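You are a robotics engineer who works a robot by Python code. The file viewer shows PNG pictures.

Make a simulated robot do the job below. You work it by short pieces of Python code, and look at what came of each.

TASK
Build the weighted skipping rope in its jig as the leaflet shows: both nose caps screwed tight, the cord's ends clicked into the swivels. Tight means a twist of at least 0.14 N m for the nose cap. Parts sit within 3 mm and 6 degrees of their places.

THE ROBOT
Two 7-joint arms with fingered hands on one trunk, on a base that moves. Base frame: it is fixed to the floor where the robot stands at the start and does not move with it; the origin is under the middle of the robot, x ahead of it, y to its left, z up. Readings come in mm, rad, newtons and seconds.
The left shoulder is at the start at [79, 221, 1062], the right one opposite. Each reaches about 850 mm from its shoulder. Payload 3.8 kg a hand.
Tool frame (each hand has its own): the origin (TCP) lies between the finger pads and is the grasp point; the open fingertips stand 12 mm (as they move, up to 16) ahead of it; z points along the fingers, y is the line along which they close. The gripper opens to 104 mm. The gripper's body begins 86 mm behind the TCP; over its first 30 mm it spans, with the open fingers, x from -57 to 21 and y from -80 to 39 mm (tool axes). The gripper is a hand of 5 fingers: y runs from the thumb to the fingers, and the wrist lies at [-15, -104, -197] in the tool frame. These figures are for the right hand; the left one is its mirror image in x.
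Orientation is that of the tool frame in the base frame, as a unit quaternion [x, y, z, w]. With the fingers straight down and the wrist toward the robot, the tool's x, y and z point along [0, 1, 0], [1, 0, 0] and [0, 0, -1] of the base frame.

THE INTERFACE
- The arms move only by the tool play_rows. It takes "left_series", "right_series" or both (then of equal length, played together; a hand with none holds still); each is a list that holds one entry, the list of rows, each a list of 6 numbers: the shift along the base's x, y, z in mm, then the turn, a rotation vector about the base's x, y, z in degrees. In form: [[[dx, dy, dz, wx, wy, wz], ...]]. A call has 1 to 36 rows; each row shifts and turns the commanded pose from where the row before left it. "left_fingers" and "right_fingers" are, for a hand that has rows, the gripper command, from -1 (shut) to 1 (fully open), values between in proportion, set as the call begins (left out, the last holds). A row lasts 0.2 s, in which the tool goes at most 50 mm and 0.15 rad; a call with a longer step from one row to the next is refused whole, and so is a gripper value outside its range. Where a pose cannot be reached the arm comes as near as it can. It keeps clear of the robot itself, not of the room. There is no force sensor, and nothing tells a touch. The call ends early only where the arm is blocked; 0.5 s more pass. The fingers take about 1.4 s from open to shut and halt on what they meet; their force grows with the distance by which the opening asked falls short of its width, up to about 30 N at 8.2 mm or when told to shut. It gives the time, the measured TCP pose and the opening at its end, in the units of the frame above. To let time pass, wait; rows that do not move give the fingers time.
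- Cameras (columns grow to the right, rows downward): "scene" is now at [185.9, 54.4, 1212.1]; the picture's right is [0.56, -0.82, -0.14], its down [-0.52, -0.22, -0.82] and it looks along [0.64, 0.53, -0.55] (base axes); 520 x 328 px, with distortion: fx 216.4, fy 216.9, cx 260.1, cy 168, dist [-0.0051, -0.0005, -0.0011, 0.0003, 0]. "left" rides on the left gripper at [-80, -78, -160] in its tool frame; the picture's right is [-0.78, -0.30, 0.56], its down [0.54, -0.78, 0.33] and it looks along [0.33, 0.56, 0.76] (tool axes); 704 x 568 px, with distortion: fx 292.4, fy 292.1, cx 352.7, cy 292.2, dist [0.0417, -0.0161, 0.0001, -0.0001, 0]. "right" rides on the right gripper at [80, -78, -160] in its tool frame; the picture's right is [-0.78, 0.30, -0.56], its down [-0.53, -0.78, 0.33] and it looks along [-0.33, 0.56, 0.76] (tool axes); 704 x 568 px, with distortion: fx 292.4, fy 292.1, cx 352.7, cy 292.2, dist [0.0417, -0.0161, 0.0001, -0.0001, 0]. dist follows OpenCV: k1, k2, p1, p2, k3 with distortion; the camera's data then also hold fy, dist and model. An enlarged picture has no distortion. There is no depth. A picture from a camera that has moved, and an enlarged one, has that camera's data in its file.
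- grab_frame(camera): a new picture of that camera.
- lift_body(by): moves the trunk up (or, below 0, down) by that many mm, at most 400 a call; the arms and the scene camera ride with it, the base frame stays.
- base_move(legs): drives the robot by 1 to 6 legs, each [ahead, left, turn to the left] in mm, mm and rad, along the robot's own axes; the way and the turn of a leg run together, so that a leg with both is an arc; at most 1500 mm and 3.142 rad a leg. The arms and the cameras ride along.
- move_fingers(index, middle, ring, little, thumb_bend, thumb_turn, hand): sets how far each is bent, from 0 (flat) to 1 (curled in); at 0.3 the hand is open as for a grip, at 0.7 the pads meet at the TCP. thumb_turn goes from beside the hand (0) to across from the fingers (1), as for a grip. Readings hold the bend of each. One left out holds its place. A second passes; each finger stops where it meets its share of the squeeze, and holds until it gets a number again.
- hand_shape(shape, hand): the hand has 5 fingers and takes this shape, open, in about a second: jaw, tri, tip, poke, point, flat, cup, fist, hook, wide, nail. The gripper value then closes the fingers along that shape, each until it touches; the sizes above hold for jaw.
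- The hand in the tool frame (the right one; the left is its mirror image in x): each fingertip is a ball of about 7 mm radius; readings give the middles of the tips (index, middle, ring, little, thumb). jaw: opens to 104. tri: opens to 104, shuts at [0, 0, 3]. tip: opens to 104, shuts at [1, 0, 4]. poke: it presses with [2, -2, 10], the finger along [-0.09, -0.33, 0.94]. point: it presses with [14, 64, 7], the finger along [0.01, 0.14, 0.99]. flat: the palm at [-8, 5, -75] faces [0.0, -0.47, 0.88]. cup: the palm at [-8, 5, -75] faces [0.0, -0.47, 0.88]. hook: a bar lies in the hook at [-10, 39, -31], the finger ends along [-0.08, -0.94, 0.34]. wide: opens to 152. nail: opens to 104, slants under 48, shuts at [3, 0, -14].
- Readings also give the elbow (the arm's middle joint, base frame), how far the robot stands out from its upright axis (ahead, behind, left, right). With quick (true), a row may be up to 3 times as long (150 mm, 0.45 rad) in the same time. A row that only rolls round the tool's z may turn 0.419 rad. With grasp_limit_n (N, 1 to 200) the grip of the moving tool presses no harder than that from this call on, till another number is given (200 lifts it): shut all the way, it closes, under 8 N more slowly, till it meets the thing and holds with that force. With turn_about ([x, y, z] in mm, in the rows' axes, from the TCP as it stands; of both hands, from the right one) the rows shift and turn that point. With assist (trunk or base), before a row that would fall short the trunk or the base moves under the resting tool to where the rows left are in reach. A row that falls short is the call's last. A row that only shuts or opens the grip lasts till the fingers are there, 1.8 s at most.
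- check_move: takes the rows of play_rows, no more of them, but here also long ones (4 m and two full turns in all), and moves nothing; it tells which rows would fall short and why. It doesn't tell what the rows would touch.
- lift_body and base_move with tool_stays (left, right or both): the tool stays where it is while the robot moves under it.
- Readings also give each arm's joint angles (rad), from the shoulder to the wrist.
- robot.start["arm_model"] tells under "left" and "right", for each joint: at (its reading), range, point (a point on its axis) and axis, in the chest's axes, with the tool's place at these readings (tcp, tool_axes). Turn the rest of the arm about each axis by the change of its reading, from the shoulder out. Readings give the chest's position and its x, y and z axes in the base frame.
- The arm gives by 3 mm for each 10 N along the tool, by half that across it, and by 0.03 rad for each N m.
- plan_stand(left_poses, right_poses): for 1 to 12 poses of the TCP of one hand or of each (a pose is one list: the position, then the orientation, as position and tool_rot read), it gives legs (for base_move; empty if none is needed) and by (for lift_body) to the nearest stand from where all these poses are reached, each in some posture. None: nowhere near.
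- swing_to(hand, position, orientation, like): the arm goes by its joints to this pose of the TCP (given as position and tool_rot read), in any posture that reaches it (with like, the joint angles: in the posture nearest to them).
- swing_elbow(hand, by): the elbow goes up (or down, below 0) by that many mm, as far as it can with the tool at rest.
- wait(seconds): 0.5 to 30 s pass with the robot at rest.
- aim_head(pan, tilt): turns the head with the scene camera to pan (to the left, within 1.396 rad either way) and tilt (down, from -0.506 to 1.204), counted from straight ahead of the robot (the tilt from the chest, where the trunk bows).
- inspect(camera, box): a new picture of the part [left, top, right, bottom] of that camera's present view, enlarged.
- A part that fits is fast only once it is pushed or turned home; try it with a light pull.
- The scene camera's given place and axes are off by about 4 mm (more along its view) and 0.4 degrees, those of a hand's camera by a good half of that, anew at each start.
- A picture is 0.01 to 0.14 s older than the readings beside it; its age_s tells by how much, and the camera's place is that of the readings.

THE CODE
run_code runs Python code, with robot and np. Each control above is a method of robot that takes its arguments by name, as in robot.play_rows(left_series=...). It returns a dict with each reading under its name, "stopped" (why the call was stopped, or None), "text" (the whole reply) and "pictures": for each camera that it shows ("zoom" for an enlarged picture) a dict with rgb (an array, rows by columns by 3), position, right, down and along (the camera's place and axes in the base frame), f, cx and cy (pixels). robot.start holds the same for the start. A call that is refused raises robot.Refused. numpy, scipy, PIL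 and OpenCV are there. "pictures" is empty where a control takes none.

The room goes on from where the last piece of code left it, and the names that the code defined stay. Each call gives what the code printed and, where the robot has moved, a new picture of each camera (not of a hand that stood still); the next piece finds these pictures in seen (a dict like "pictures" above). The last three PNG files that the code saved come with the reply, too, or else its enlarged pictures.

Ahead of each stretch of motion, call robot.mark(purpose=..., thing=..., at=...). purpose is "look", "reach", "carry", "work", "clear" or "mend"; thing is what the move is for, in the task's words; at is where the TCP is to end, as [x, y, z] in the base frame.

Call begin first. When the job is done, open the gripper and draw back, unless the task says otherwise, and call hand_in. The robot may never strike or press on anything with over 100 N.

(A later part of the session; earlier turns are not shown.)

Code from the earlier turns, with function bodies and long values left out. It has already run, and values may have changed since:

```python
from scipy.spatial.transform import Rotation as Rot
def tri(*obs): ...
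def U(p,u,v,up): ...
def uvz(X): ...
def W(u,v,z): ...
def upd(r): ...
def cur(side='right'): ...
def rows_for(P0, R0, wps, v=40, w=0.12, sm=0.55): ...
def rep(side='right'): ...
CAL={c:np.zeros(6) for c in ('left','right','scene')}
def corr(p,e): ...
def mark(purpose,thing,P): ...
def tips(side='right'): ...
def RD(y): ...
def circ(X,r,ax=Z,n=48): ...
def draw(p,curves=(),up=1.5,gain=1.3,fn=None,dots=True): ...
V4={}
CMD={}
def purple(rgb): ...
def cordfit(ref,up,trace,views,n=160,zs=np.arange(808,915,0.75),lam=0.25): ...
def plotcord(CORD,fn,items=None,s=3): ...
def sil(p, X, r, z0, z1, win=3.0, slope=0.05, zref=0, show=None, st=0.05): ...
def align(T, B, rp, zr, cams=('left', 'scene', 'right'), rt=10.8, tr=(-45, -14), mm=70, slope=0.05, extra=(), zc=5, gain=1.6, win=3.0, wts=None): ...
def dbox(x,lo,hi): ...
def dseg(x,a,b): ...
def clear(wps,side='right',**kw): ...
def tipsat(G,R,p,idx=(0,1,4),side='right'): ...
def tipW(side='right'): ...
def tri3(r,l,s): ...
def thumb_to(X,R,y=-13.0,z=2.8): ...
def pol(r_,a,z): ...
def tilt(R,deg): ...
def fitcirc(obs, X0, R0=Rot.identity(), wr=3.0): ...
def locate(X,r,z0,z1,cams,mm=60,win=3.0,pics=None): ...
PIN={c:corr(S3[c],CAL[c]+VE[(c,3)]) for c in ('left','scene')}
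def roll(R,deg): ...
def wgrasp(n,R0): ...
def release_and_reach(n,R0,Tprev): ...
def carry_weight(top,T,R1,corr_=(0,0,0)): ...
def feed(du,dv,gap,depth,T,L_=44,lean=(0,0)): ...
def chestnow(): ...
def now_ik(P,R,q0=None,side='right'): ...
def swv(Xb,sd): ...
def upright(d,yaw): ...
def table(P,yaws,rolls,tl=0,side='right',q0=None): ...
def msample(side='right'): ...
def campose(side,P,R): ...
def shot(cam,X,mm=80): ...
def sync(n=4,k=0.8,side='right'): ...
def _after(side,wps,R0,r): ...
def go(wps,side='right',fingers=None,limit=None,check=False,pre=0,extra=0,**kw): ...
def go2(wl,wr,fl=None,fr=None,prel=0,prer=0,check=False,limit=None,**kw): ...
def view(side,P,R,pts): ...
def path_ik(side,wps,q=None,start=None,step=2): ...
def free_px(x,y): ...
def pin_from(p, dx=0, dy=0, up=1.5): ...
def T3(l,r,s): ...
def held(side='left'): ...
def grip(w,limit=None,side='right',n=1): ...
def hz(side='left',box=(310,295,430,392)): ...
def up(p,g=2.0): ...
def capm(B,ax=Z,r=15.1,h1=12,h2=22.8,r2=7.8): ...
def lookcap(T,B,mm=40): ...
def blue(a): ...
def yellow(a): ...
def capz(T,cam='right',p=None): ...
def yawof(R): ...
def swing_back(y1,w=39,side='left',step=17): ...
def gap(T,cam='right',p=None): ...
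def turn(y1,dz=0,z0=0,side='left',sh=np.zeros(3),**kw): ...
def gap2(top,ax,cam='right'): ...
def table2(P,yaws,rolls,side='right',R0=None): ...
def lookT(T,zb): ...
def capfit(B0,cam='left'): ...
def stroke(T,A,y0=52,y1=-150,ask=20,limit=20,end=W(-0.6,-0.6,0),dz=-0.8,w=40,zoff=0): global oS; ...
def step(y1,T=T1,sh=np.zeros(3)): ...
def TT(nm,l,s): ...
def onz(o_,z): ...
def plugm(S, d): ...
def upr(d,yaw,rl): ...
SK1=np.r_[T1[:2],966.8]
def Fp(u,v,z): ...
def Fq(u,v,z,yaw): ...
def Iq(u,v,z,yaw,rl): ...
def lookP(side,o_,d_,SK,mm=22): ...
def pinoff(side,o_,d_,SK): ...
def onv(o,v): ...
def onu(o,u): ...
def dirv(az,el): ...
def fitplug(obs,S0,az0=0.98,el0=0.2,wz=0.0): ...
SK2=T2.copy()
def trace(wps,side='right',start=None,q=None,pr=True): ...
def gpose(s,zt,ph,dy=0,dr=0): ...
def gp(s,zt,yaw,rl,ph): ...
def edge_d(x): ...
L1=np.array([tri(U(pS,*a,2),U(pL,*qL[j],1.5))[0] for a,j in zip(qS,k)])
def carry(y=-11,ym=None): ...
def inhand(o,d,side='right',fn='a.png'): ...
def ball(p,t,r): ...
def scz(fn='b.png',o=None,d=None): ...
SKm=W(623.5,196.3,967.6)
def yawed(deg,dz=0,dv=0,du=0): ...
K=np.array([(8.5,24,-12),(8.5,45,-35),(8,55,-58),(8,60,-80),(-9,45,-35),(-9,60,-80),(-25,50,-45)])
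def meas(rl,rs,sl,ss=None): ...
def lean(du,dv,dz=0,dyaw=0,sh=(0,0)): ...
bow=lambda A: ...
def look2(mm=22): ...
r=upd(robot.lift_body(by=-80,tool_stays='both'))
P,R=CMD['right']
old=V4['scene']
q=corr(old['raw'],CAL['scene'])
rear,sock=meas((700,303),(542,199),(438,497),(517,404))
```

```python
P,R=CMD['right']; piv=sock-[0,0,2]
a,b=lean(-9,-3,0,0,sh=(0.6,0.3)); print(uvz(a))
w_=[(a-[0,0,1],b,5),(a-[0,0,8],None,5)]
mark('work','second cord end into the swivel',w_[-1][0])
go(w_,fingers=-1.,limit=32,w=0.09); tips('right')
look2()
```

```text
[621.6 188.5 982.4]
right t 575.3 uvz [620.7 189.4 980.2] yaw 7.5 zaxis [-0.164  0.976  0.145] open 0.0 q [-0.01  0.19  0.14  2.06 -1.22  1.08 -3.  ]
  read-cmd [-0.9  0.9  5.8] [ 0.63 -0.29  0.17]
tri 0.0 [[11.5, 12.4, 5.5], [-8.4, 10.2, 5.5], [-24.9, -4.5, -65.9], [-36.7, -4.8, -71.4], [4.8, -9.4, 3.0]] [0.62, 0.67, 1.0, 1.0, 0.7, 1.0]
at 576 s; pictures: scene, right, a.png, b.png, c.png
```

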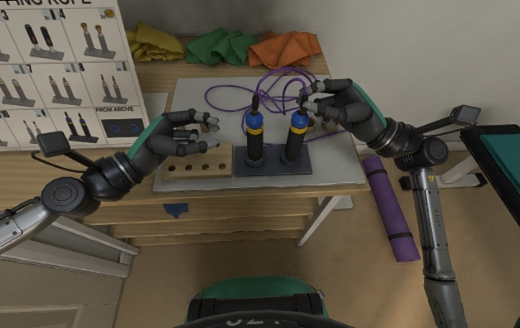

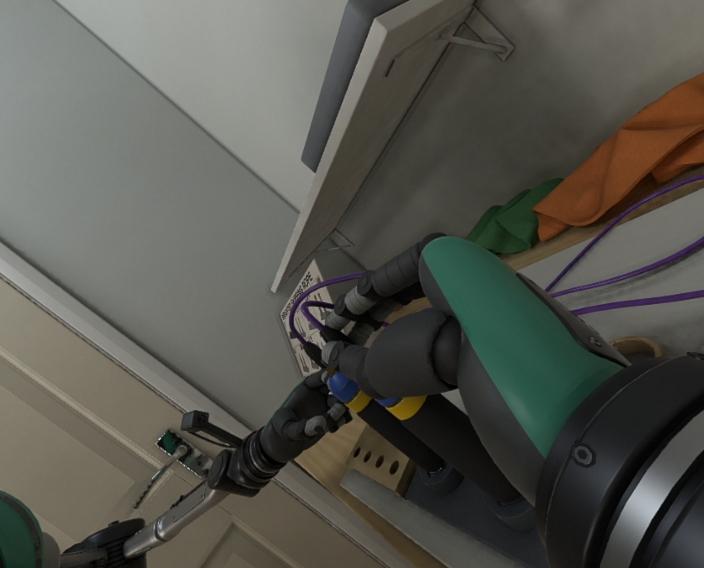

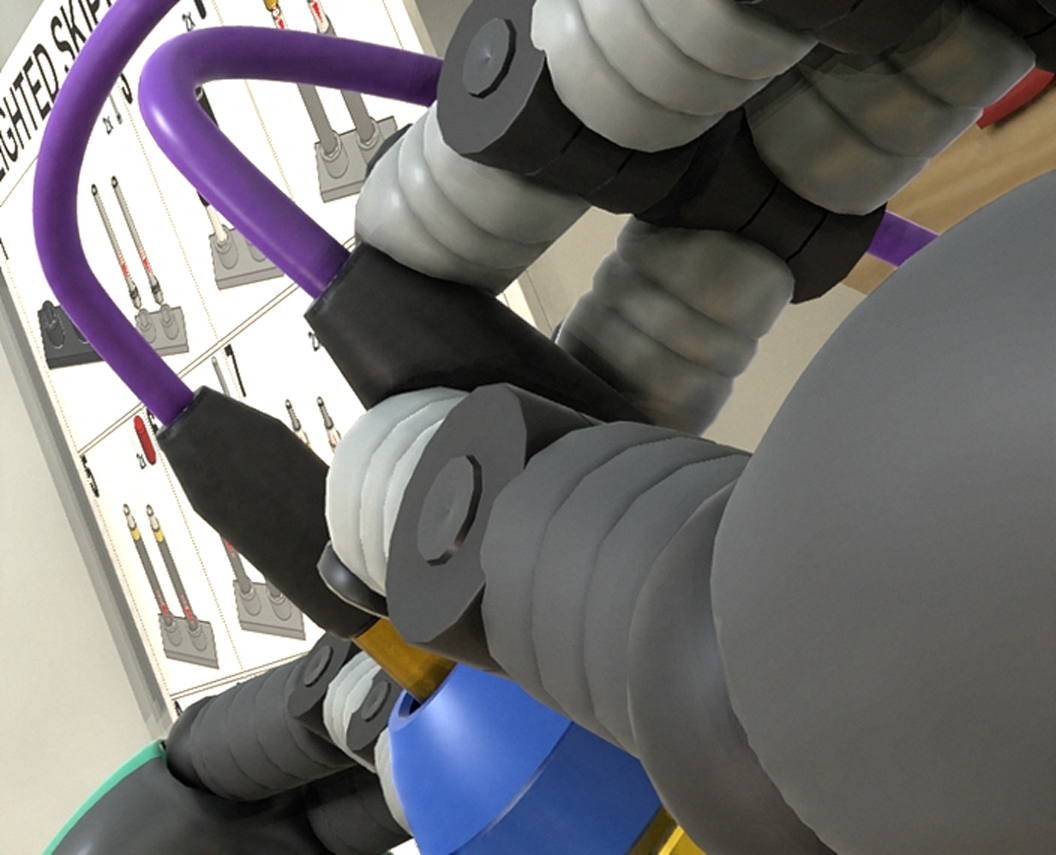

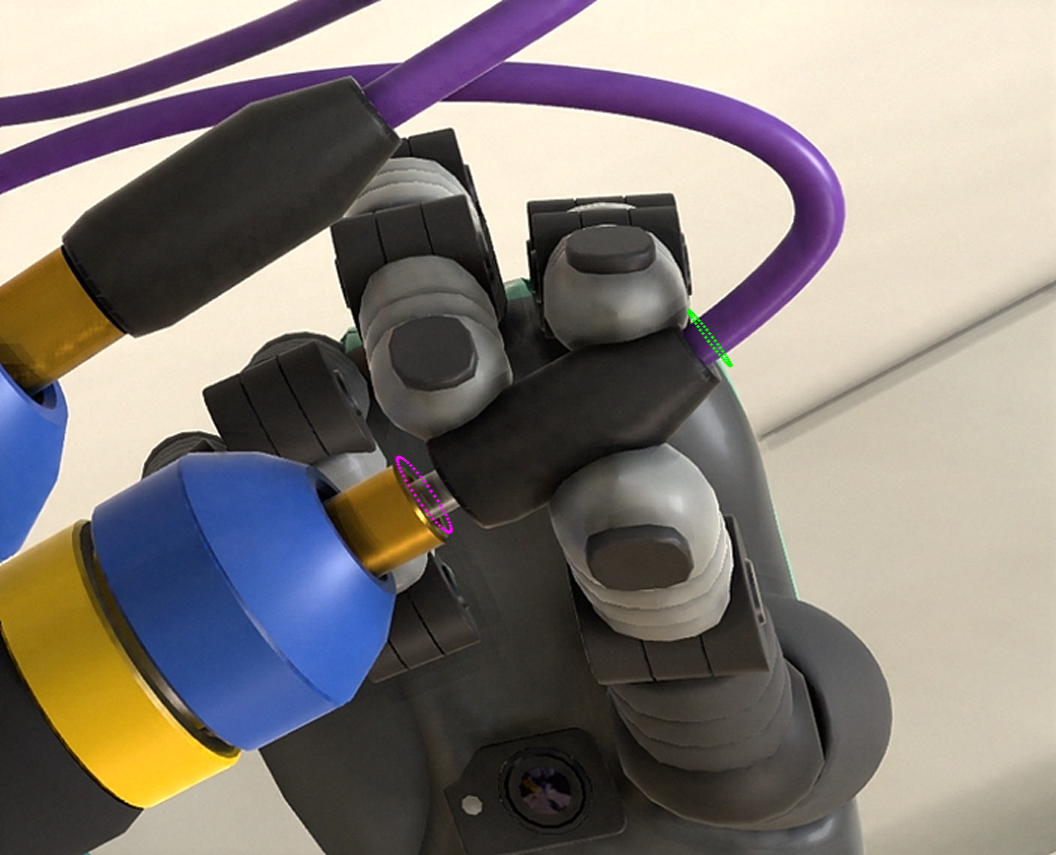

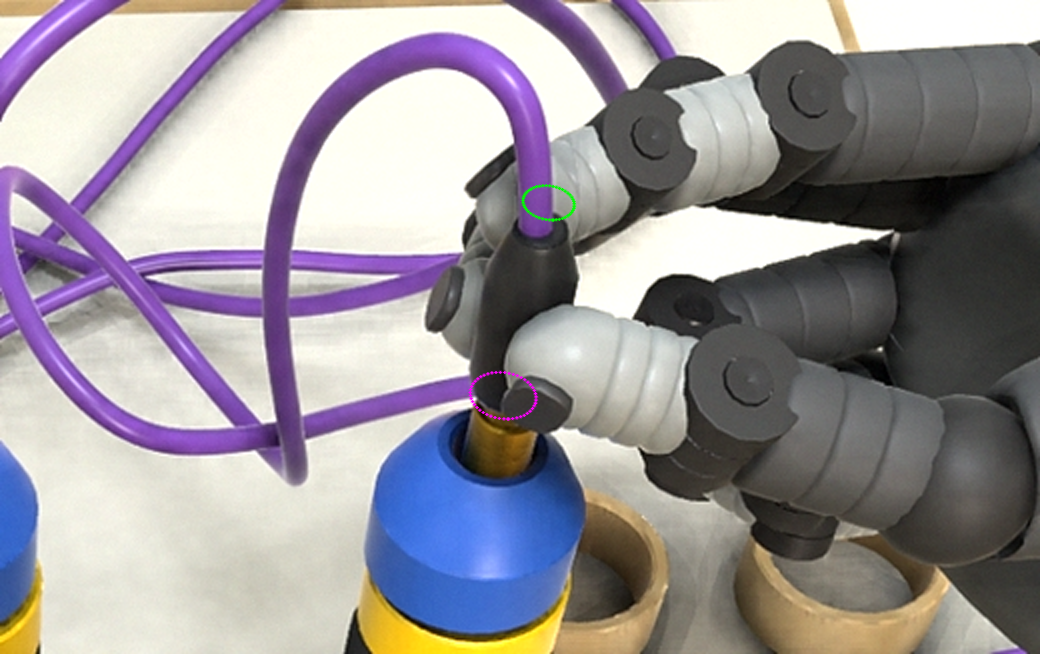

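```python
rear,sock=meas((700,352),(540,233),(420,508),(502,408))
P,R=CMD['right']; P2=P+W(0.3,0,-4.5)-W(0,0,0)
mark('work','second cord end into the swivel',P2)
go([(P2,None,10)]); tips('right')
look2()
```

```text
rear [621.6 197.3 998.5] [0.9, 0.9] sock [622.3 196.3 966.4] gap 3.9 lean u -1.2 v 1.8
right t 576.6 uvz [622.3 190.4 975.6] yaw 7.3 zaxis [-0.16   0.976  0.15 ] open 0.0 q [-0.01  0.18  0.15  2.05 -1.23  1.09 -3.01]
  read-cmd [0.3 1.9 5.7] [ 0.87 -0.23 -0.03]
tri 0.0 [[11.2, 13.9, 5.9], [-8.4, 10.2, 5.5], [-24.9, -4.5, -65.9], [-36.7, -4.8, -71.4], [5.8, -8.4, 3.6]] [0.61, 0.67, 1.0, 1.0, 0.7, 0.99]
at 577 s; pictures: scene, right, a.png, b.png, c.png
```

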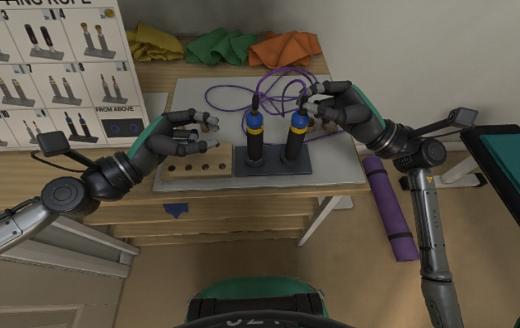

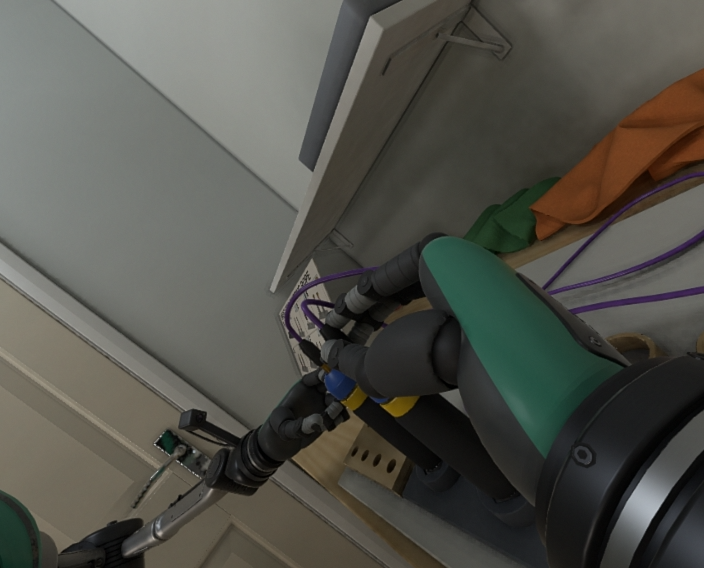

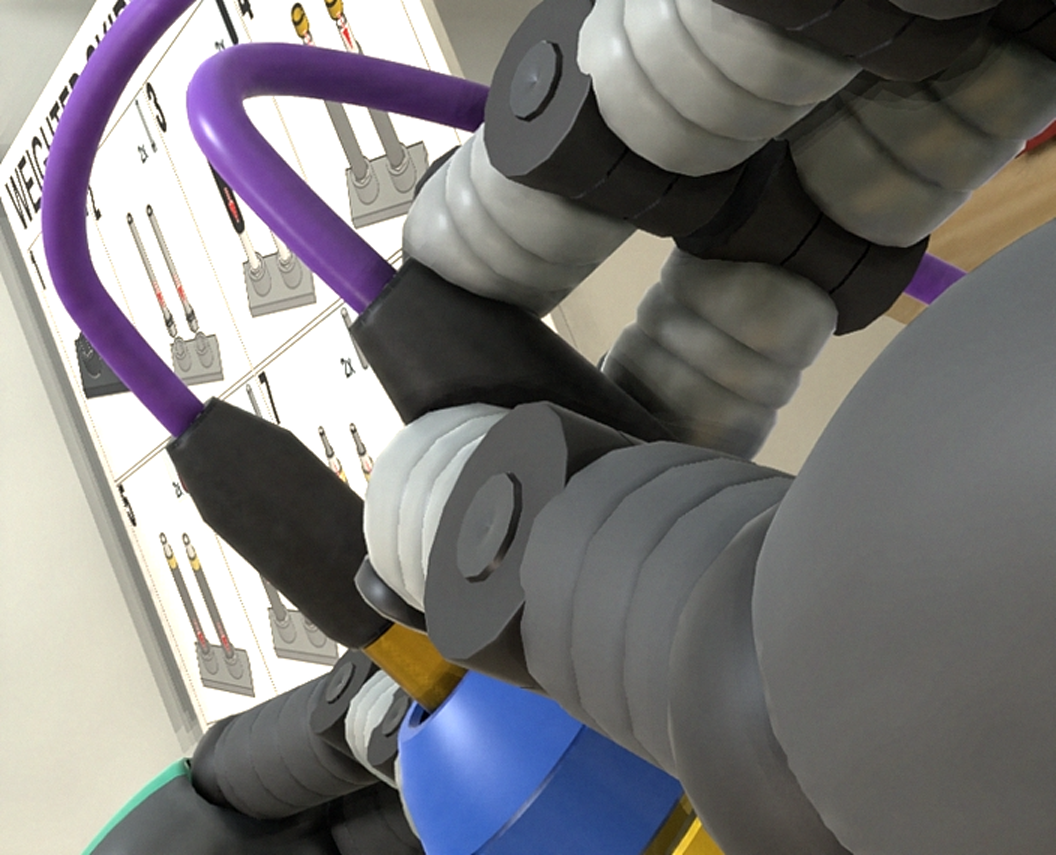

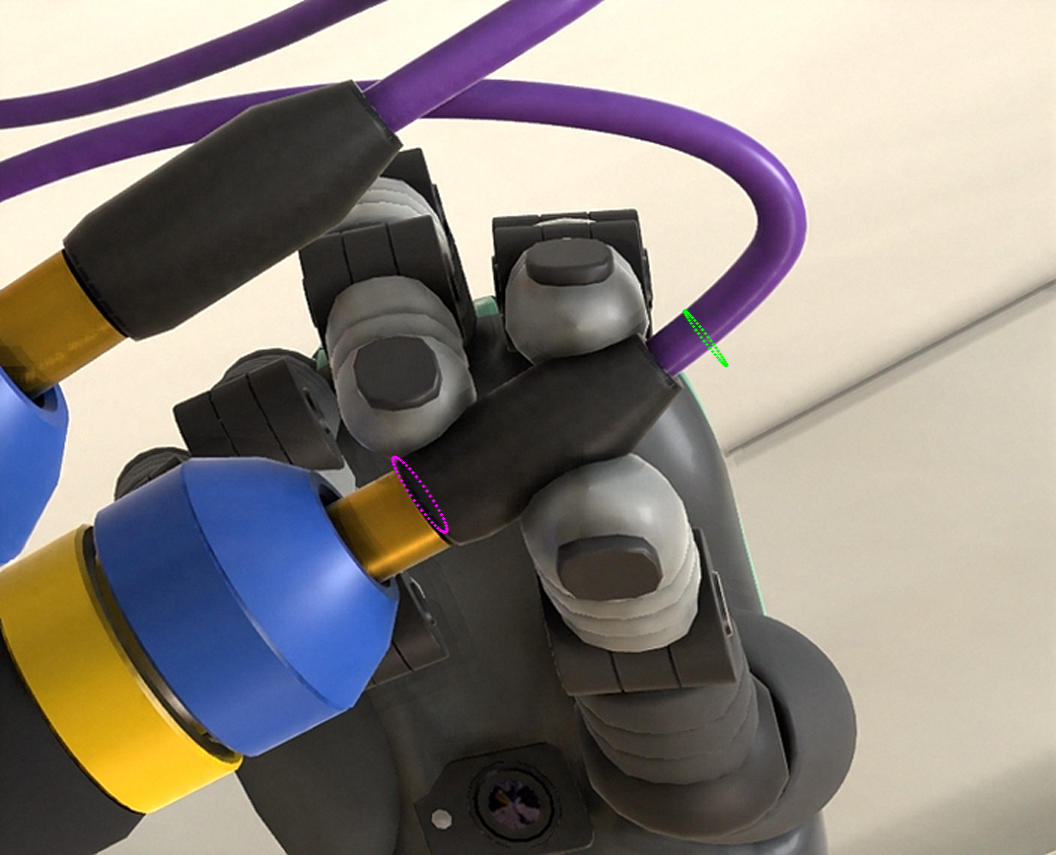

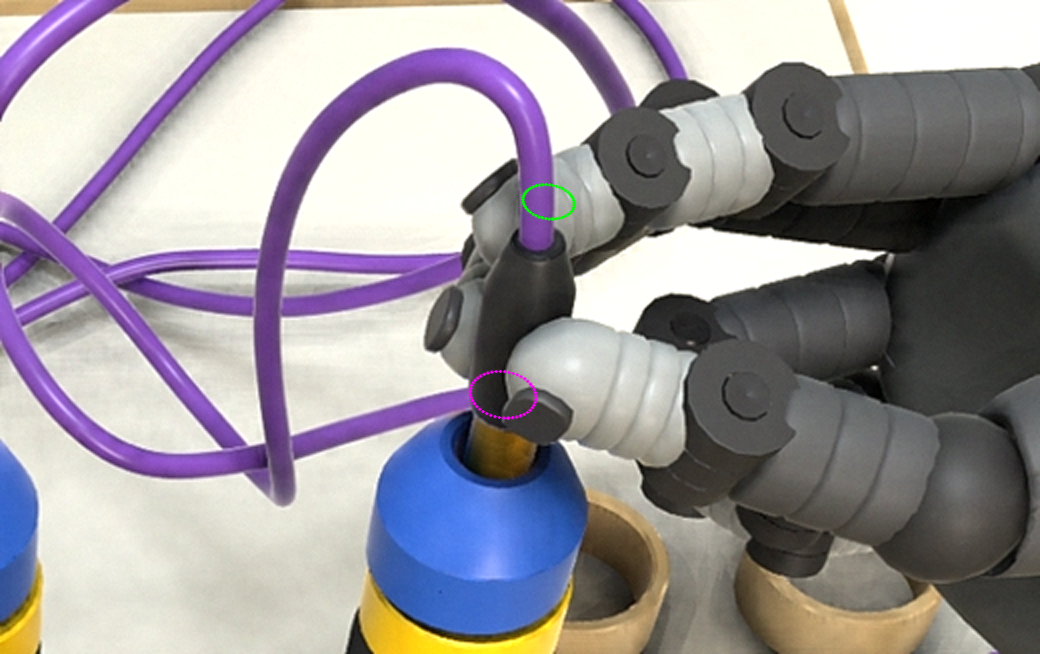

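```python
P,R=CMD['right']; P2=P+W(1.2,0.5,12.5)-W(0,0,0)
mark('work','light pull on the second cord end',P2)
go([(P2,None,8)],limit=18); tips('right')
def look3(mm=22):
    for c,fn in zip(('left','scene'),'bc'):
        p=shot(c,SKm+[0,0,4],mm); V4[c]=p; draw(p,[(circ(SKm-[0,0,0.8],4.6),1),(circ(SKm-[0,0,9.1],7),0)],1.5 if c!='scene' else 2,2.0,fn=fn+'.png')
look3()
```

```text
right t 578.0 uvz [624.  190.5 981.8] yaw 7.5 zaxis [-0.161  0.977  0.139] open 0.0 q [-0.    0.21  0.13  2.07 -1.23  1.06 -2.98]
  read-cmd [ 0.8  1.5 -0.6] [-0.    0.25  0.08]
tri 0.0 [[10.1, 8.7, 4.6], [-7.1, 9.3, 5.5], [-24.9, -4.5, -65.9], [-36.7, -4.8, -71.4], [1.7, -12.2, 3.5]] [0.65, 0.68, 1.0, 1.0, 0.7, 1.0]
at 578 s; pictures: scene, right, b.png, c.png
```

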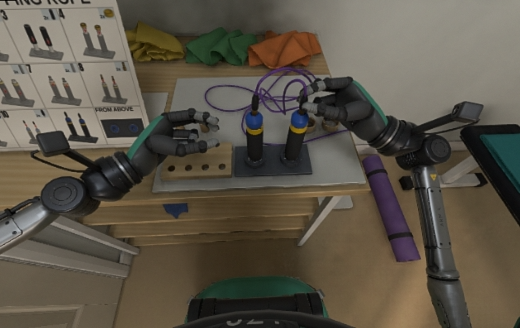

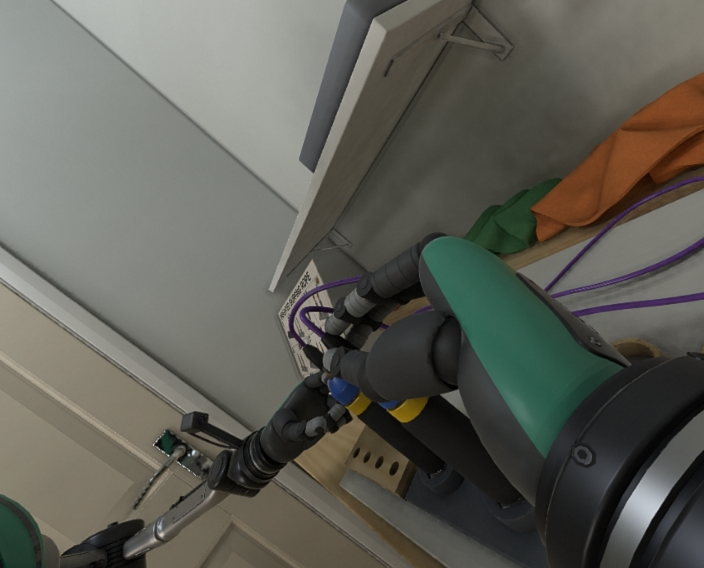

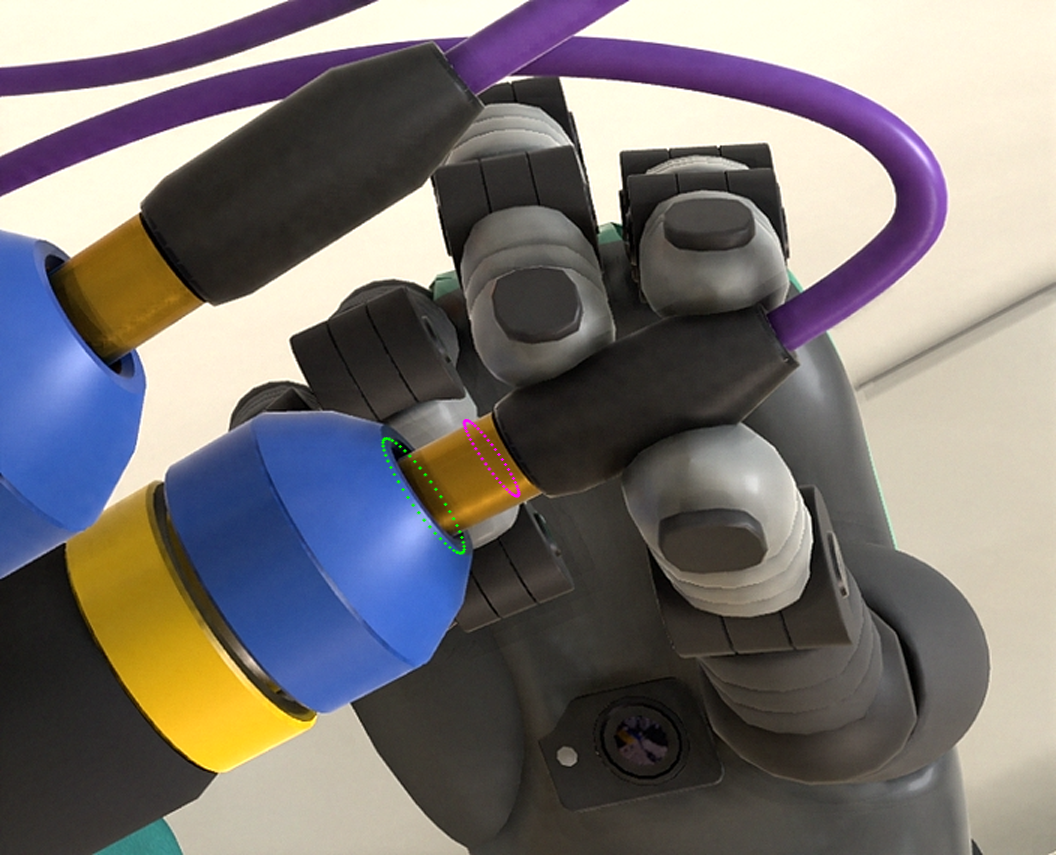

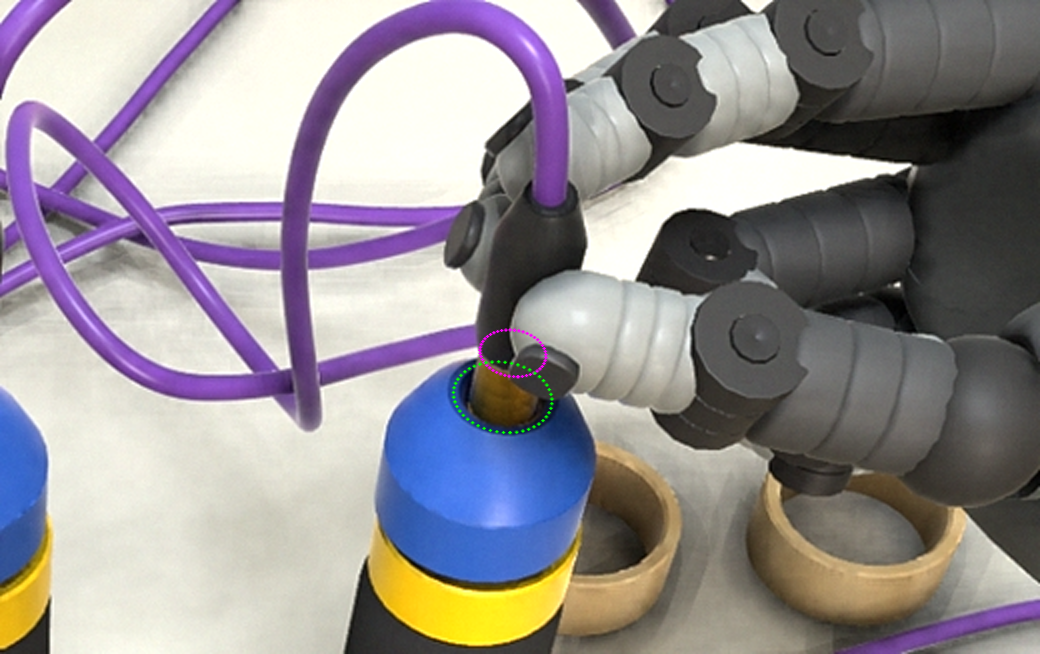

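```python
P,R=CMD['right']; P2=P+W(0.4,0,3.2)-W(0,0,0)
mark('work','light pull on the second cord end',P2)
go([(P2,None,8)]); tips('right')
look3()
```

```text
right t 579.0 uvz [622.9 189.1 985.7] yaw 7.5 zaxis [-0.161  0.977  0.138] open 0.0 q [ 0.    0.22  0.14  2.08 -1.23  1.05 -2.97]
  read-cmd [-0.6  0.1  0.1] [0.03 0.12 0.1 ]
tri 0.0 [[10.1, 8.7, 4.6], [-9.3, 7.4, 4.9], [-24.9, -4.5, -65.9], [-36.7, -4.8, -71.4], [1.3, -12.6, 4.1]] [0.66, 0.69, 1.0, 1.0, 0.7, 1.0]
at 579 s; pictures: scene, right, b.png, c.png
```

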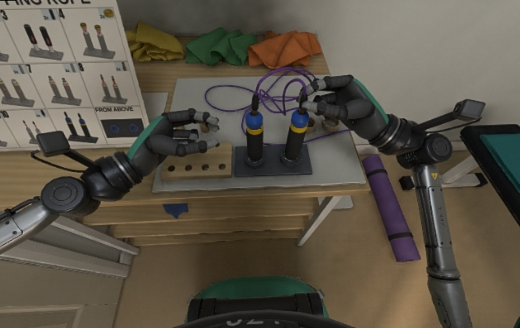

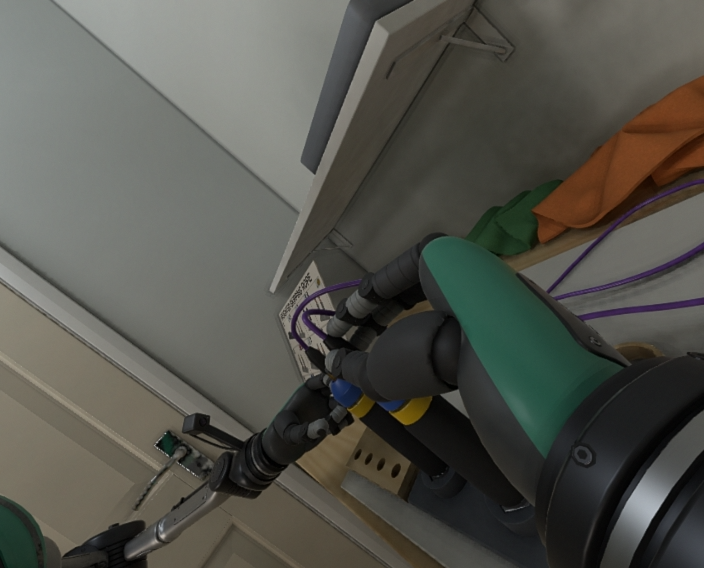

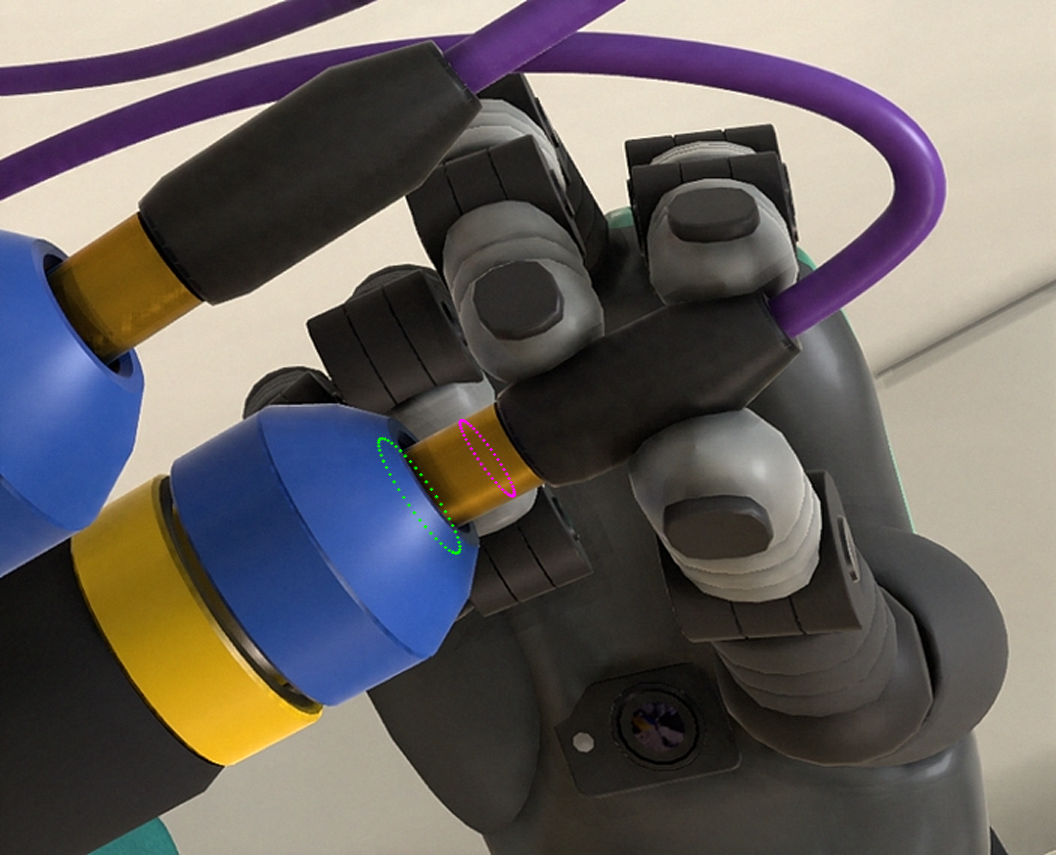

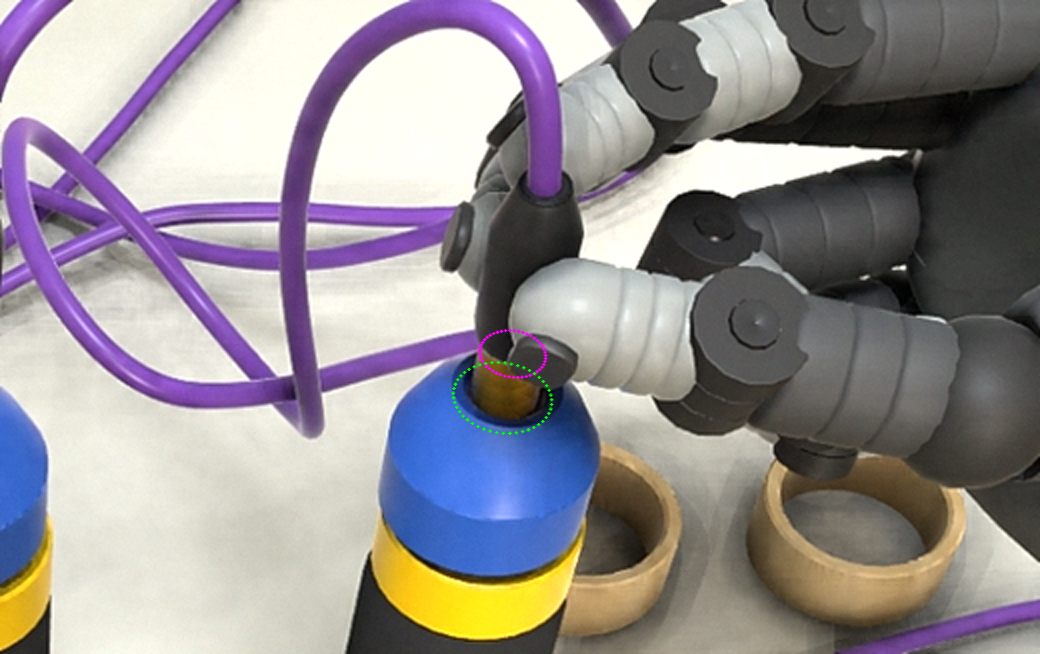

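```python
P,R=CMD['right']; P2=P+W(0.3,0.2,-7)-W(0,0,0)
mark('work','second cord end and handle back down in the jig',P2)
go([(P2,None,8)])
mark('clear','second cord end',P2)
grip(26,n=3)
look3()
```

```text
right t 580.3 uvz [621.9 190.8 981.5] yaw 7.5 zaxis [-0.162  0.976  0.144] open 0.0 q [-0.    0.21  0.13  2.07 -1.22  1.06 -2.99]
  read-cmd [-2.   1.6  2.9] [0.38 0.08 0.12]
right t 581.9 uvz [623.7 190.5 978.2] yaw 7.6 zaxis [-0.164  0.976  0.142] open 27.3 q [-0.    0.21  0.13  2.06 -1.22  1.06 -3.  ]
tri 27.3 [[9.2, 19.3, 3.7], [-10.4, 21.1, 3.8], [-25.1, -6.7, -54.4], [-35.8, -8.1, -61.5], [-0.4, -21.0, 3.0]] [0.6, 0.6, 0.95, 0.96, 0.59, 1.0]
at 582 s; pictures: scene, right, b.png, c.png
```

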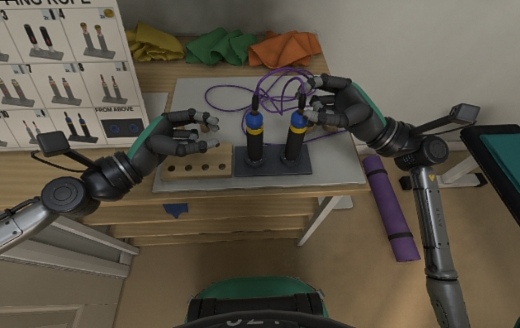

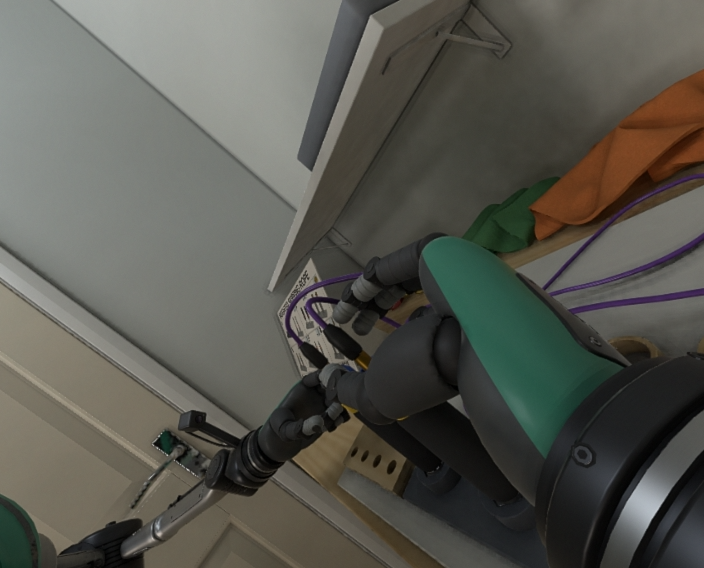

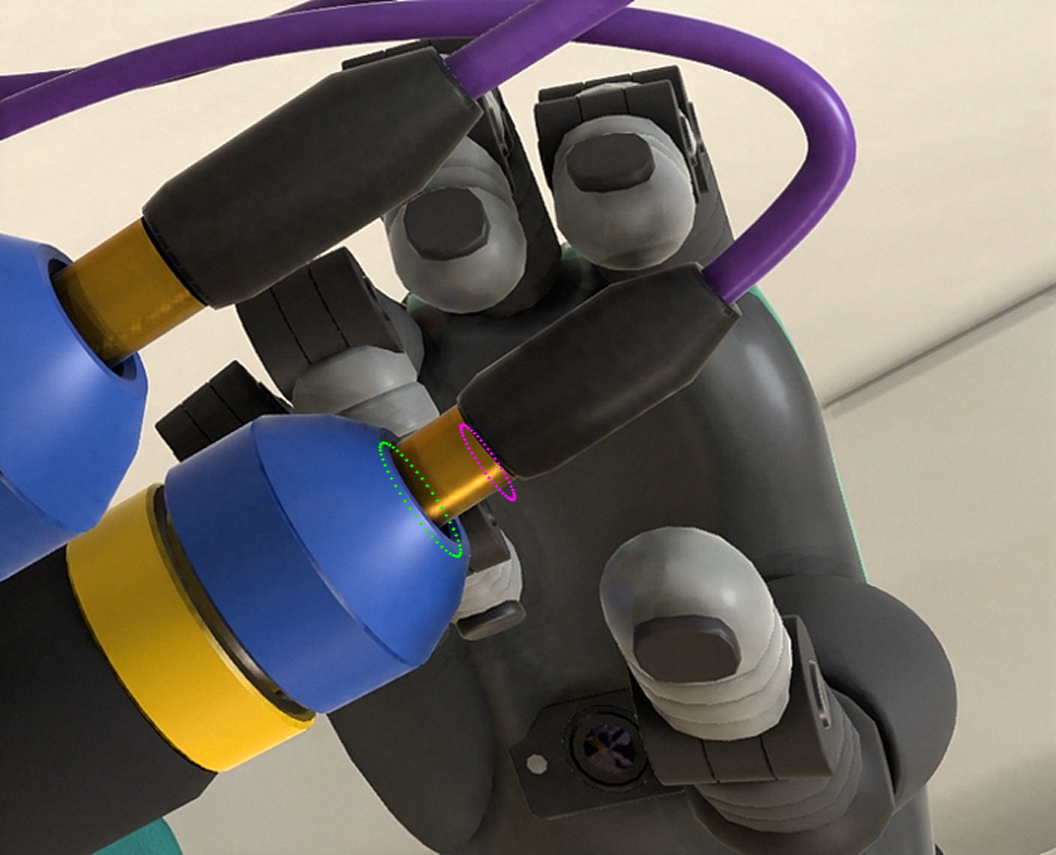

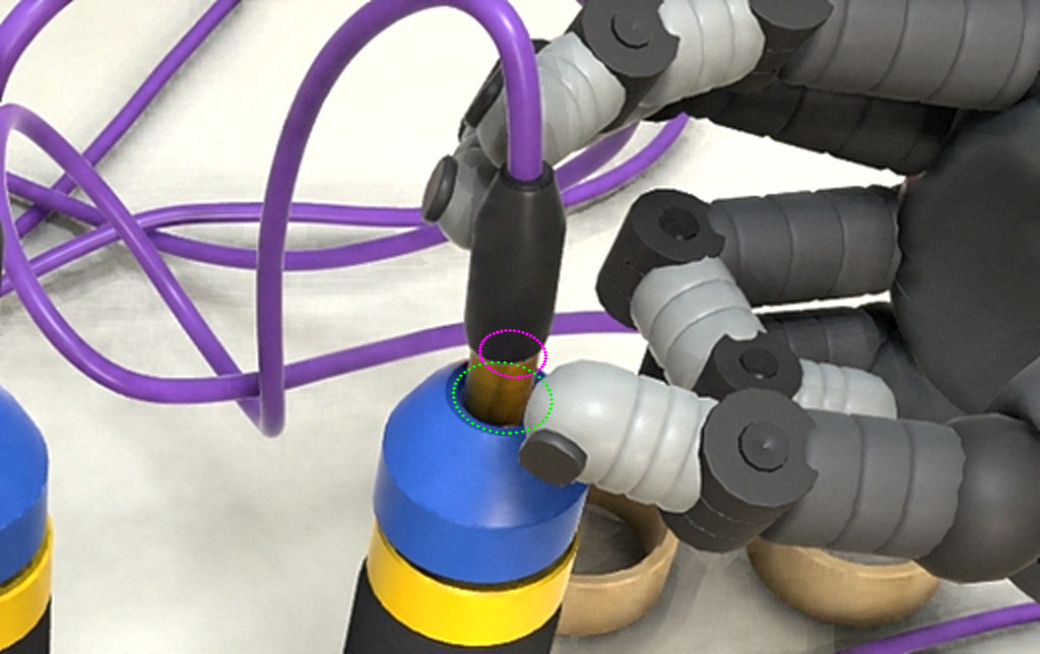

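```python
M_=W(624,236,975)
for c,fn in zip(('left','scene'),'ab'):
    p=shot(c,M_,75); V4[c]=p; draw(p,[],2 if c=='left' else 3,2.0,fn=fn+'.png')
```

```text
at 582 s; pictures: a.png, b.png
```

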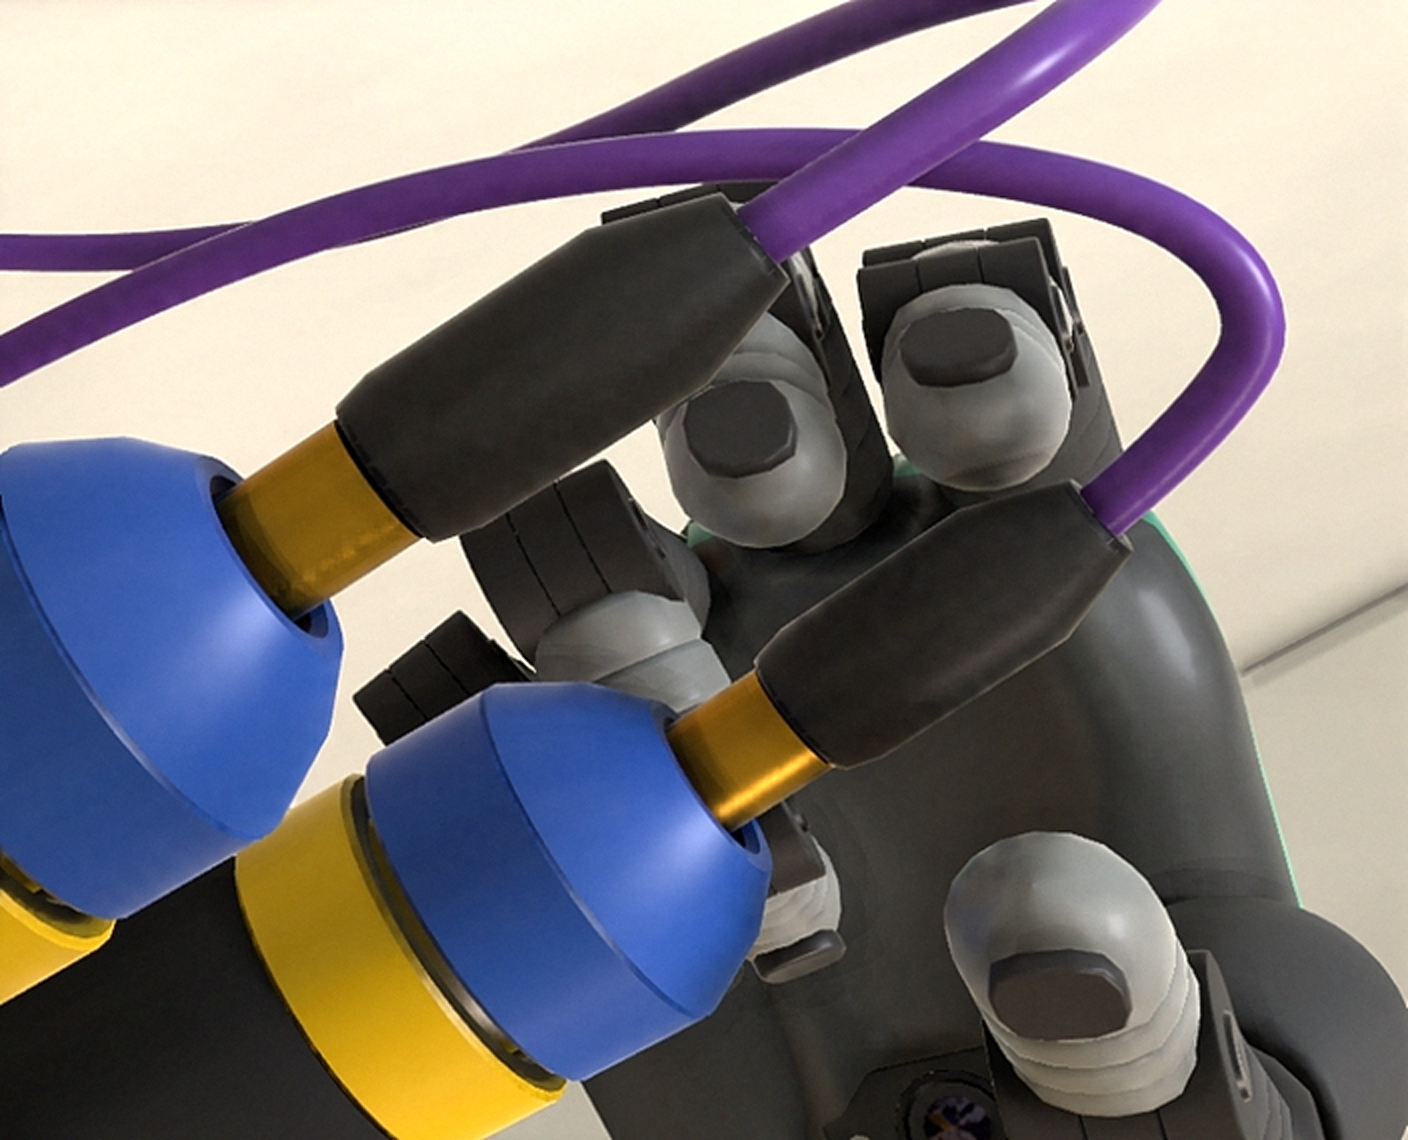

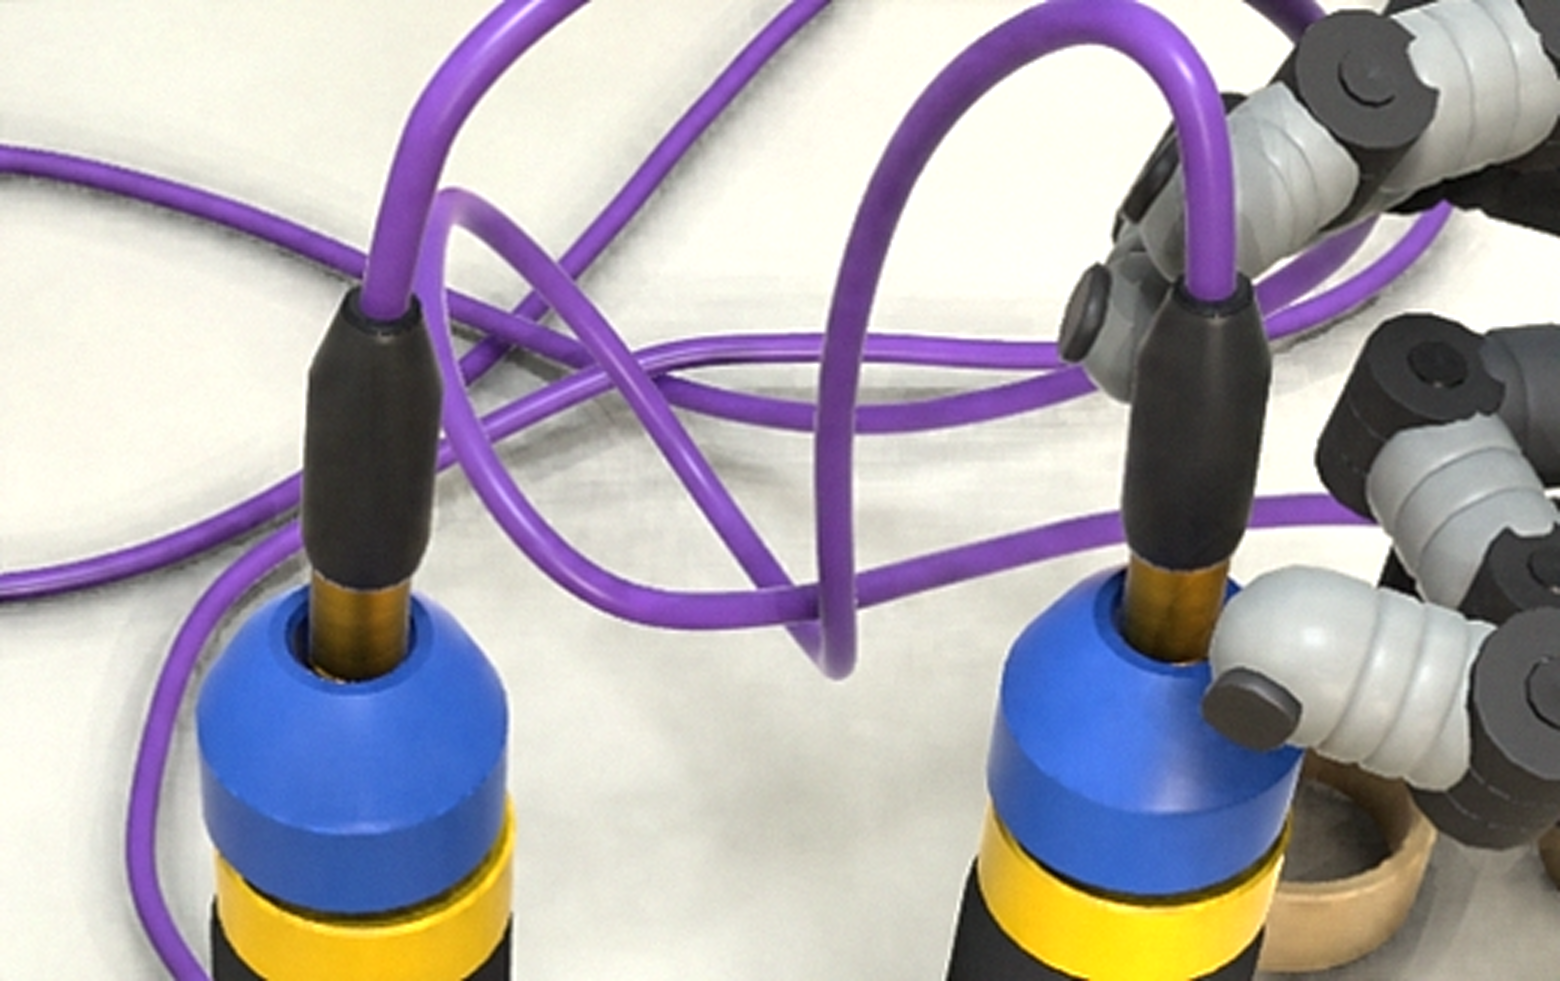

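```python
def t2(l,s): return tri(U(V4['left'],*l,2),U(V4['scene'],*s,3))
for n,(rl,rs,sl,ss,cl,cs) in (('T1',((757,232),(383,308),(381,478),(361.5,560),(270,551),(357,637))),('T2',((1102,511),(1212,294),(795,716),(1180,543),(714,790),(1170,618)))):
    a,ea=t2(rl,rs); b,eb=t2(sl,ss); c,ec=t2(cl,cs); d=uvz((a-b)*100)/100
    print(n,'rear',uvz(a),ea,'sh',uvz(b),eb,'cap',uvz(c),ec,'lean u %.1f v %.1f total %.1f'%(np.degrees(np.arctan2(d[0],d[2])),np.degrees(np.arctan2(d[1],d[2])),np.degrees(np.arctan2(np.hypot(d[0],d[1]),d[2]))))
```

```text
T1 rear [627.5 273.1 996.2] [0.9, 0.9] sh [626.  275.2 967.9] [0.7, 0.7] cap [625.3 275.8 958.9] [0.9, 0.9] lean u 3.2 v -4.3 total 5.3
T2 rear [626.3 199.4 996.3] [0.9, 0.9] sh [624.8 197.4 967.9] [0.5, 0.5] cap [623.1 197.2 959.4] [0.1, 0.1] lean u 3.0 v 4.1 total 5.0
at 582 s; pictures: none, as the robot has not moved
```

```python
PR,RR=CMD['right']; PL,RL=CMD['left']; print(uvz(PR),uvz(PL))
RRo=roll(RD(-4),82)
wr=[(PR+W(1,-28,1)-W(0,0,0),None,20),(W(606,110,990),RRo,35),(W(596,72,995),None,35)]
wl=[(W(606,412,965),None,25)]
trace(wr,pr=False); trace(wl,side='left',pr=False); clear(wr); clear(wl,side='left'); go2(wl,wr,check=True)
P_,R_=PR,RR; mn=[]
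for row in rows_for(PR,RR,wr):
    P_=P_+row[:3]; R_=Rot.from_rotvec(row[3:],degrees=True)*R_; X=P_+R_.apply(K+[0,6,0]); mn.append(round(np.linalg.norm(X[:,None]-L1[None],axis=2).min()-12))
print(mn, view('right',wr[-1][0],RRo,{'p2':SK2+[0,0,14],'p1':SK1+[0,0,14]}))
```

```text
[623.8 189.2 978.6] [613. 352. 926.]
min margin 0.05 max step 0.15 [-0.22  0.43  0.57  2.31 -1.35  1.11 -2.59]
min margin 0.12 max step 0.21 [-0.35  0.69  0.23  2.39  1.71 -0.59  0.56]
clearance {'shelf': 232, 'tray': 255, 'leaflet': 352, 'handles': 15, 'other': 153, 'mat': 43}
clearance {'shelf': 260, 'tray': 284, 'leaflet': 94, 'handles': 89, 'other': 152, 'mat': 63}
8 rows: every row is in reach
[17, 26, 42, 61, 75, 94, 118, 127] (array([ 508.4,  -68.1, 1095.9]), {'p2': (282, 350, 310), 'p1': (247, 362, 380)})
at 582 s; pictures: scene
```

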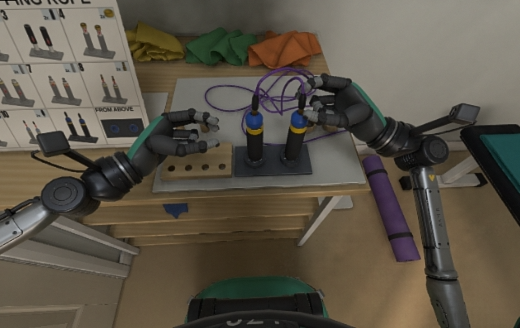

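```python
mark('clear','finished skipping rope',wr[-1][0])
go2([(W(607,405,960),None,25)],[wr[0],(W(612,128,987),roll(RD(0),88),30)],fl=1.0,limit=200)
go([(W(596,72,995),RRo,30)],fingers=1.0)
for c,fn in zip(('left','scene','right'),'abc'):
    p=shot(c,M_,75); V4[c]=p; draw(p,[],2 if c!='scene' else 3,2.0,fn=fn+'.png')
```

```text
left t 583.8 uvz [605.4 404.2 958.7] yaw 4.5 zaxis [ 0.077 -0.989 -0.124] open 97.4 q [-0.45  1.03  0.18  2.4   2.08 -0.25  0.32]
  read-cmd [-1.6 -0.8 -1.3] [ 0.14 -0.07  0.46]
right t 583.8 uvz [611.9 128.9 986.7] yaw -0.1 zaxis [ 0.001  0.999 -0.035] open 27.1 q [-0.16  0.43  0.34  2.28 -1.38  0.98 -2.6 ]
  read-cmd [-0.1  0.9 -0.3] [-0.01 -0.06 -0.08]
right t 585.3 uvz [596.1  73.2 995.4] yaw -4.1 zaxis [ 0.07   0.988 -0.139] open 97.6 q [-0.25  0.47  0.57  2.32 -1.33  1.06 -2.59]
  read-cmd [0.1 1.2 0.4] [-0.    0.11 -0.1 ]
at 591 s; pictures: scene, right, left, a.png, b.png, c.png
```

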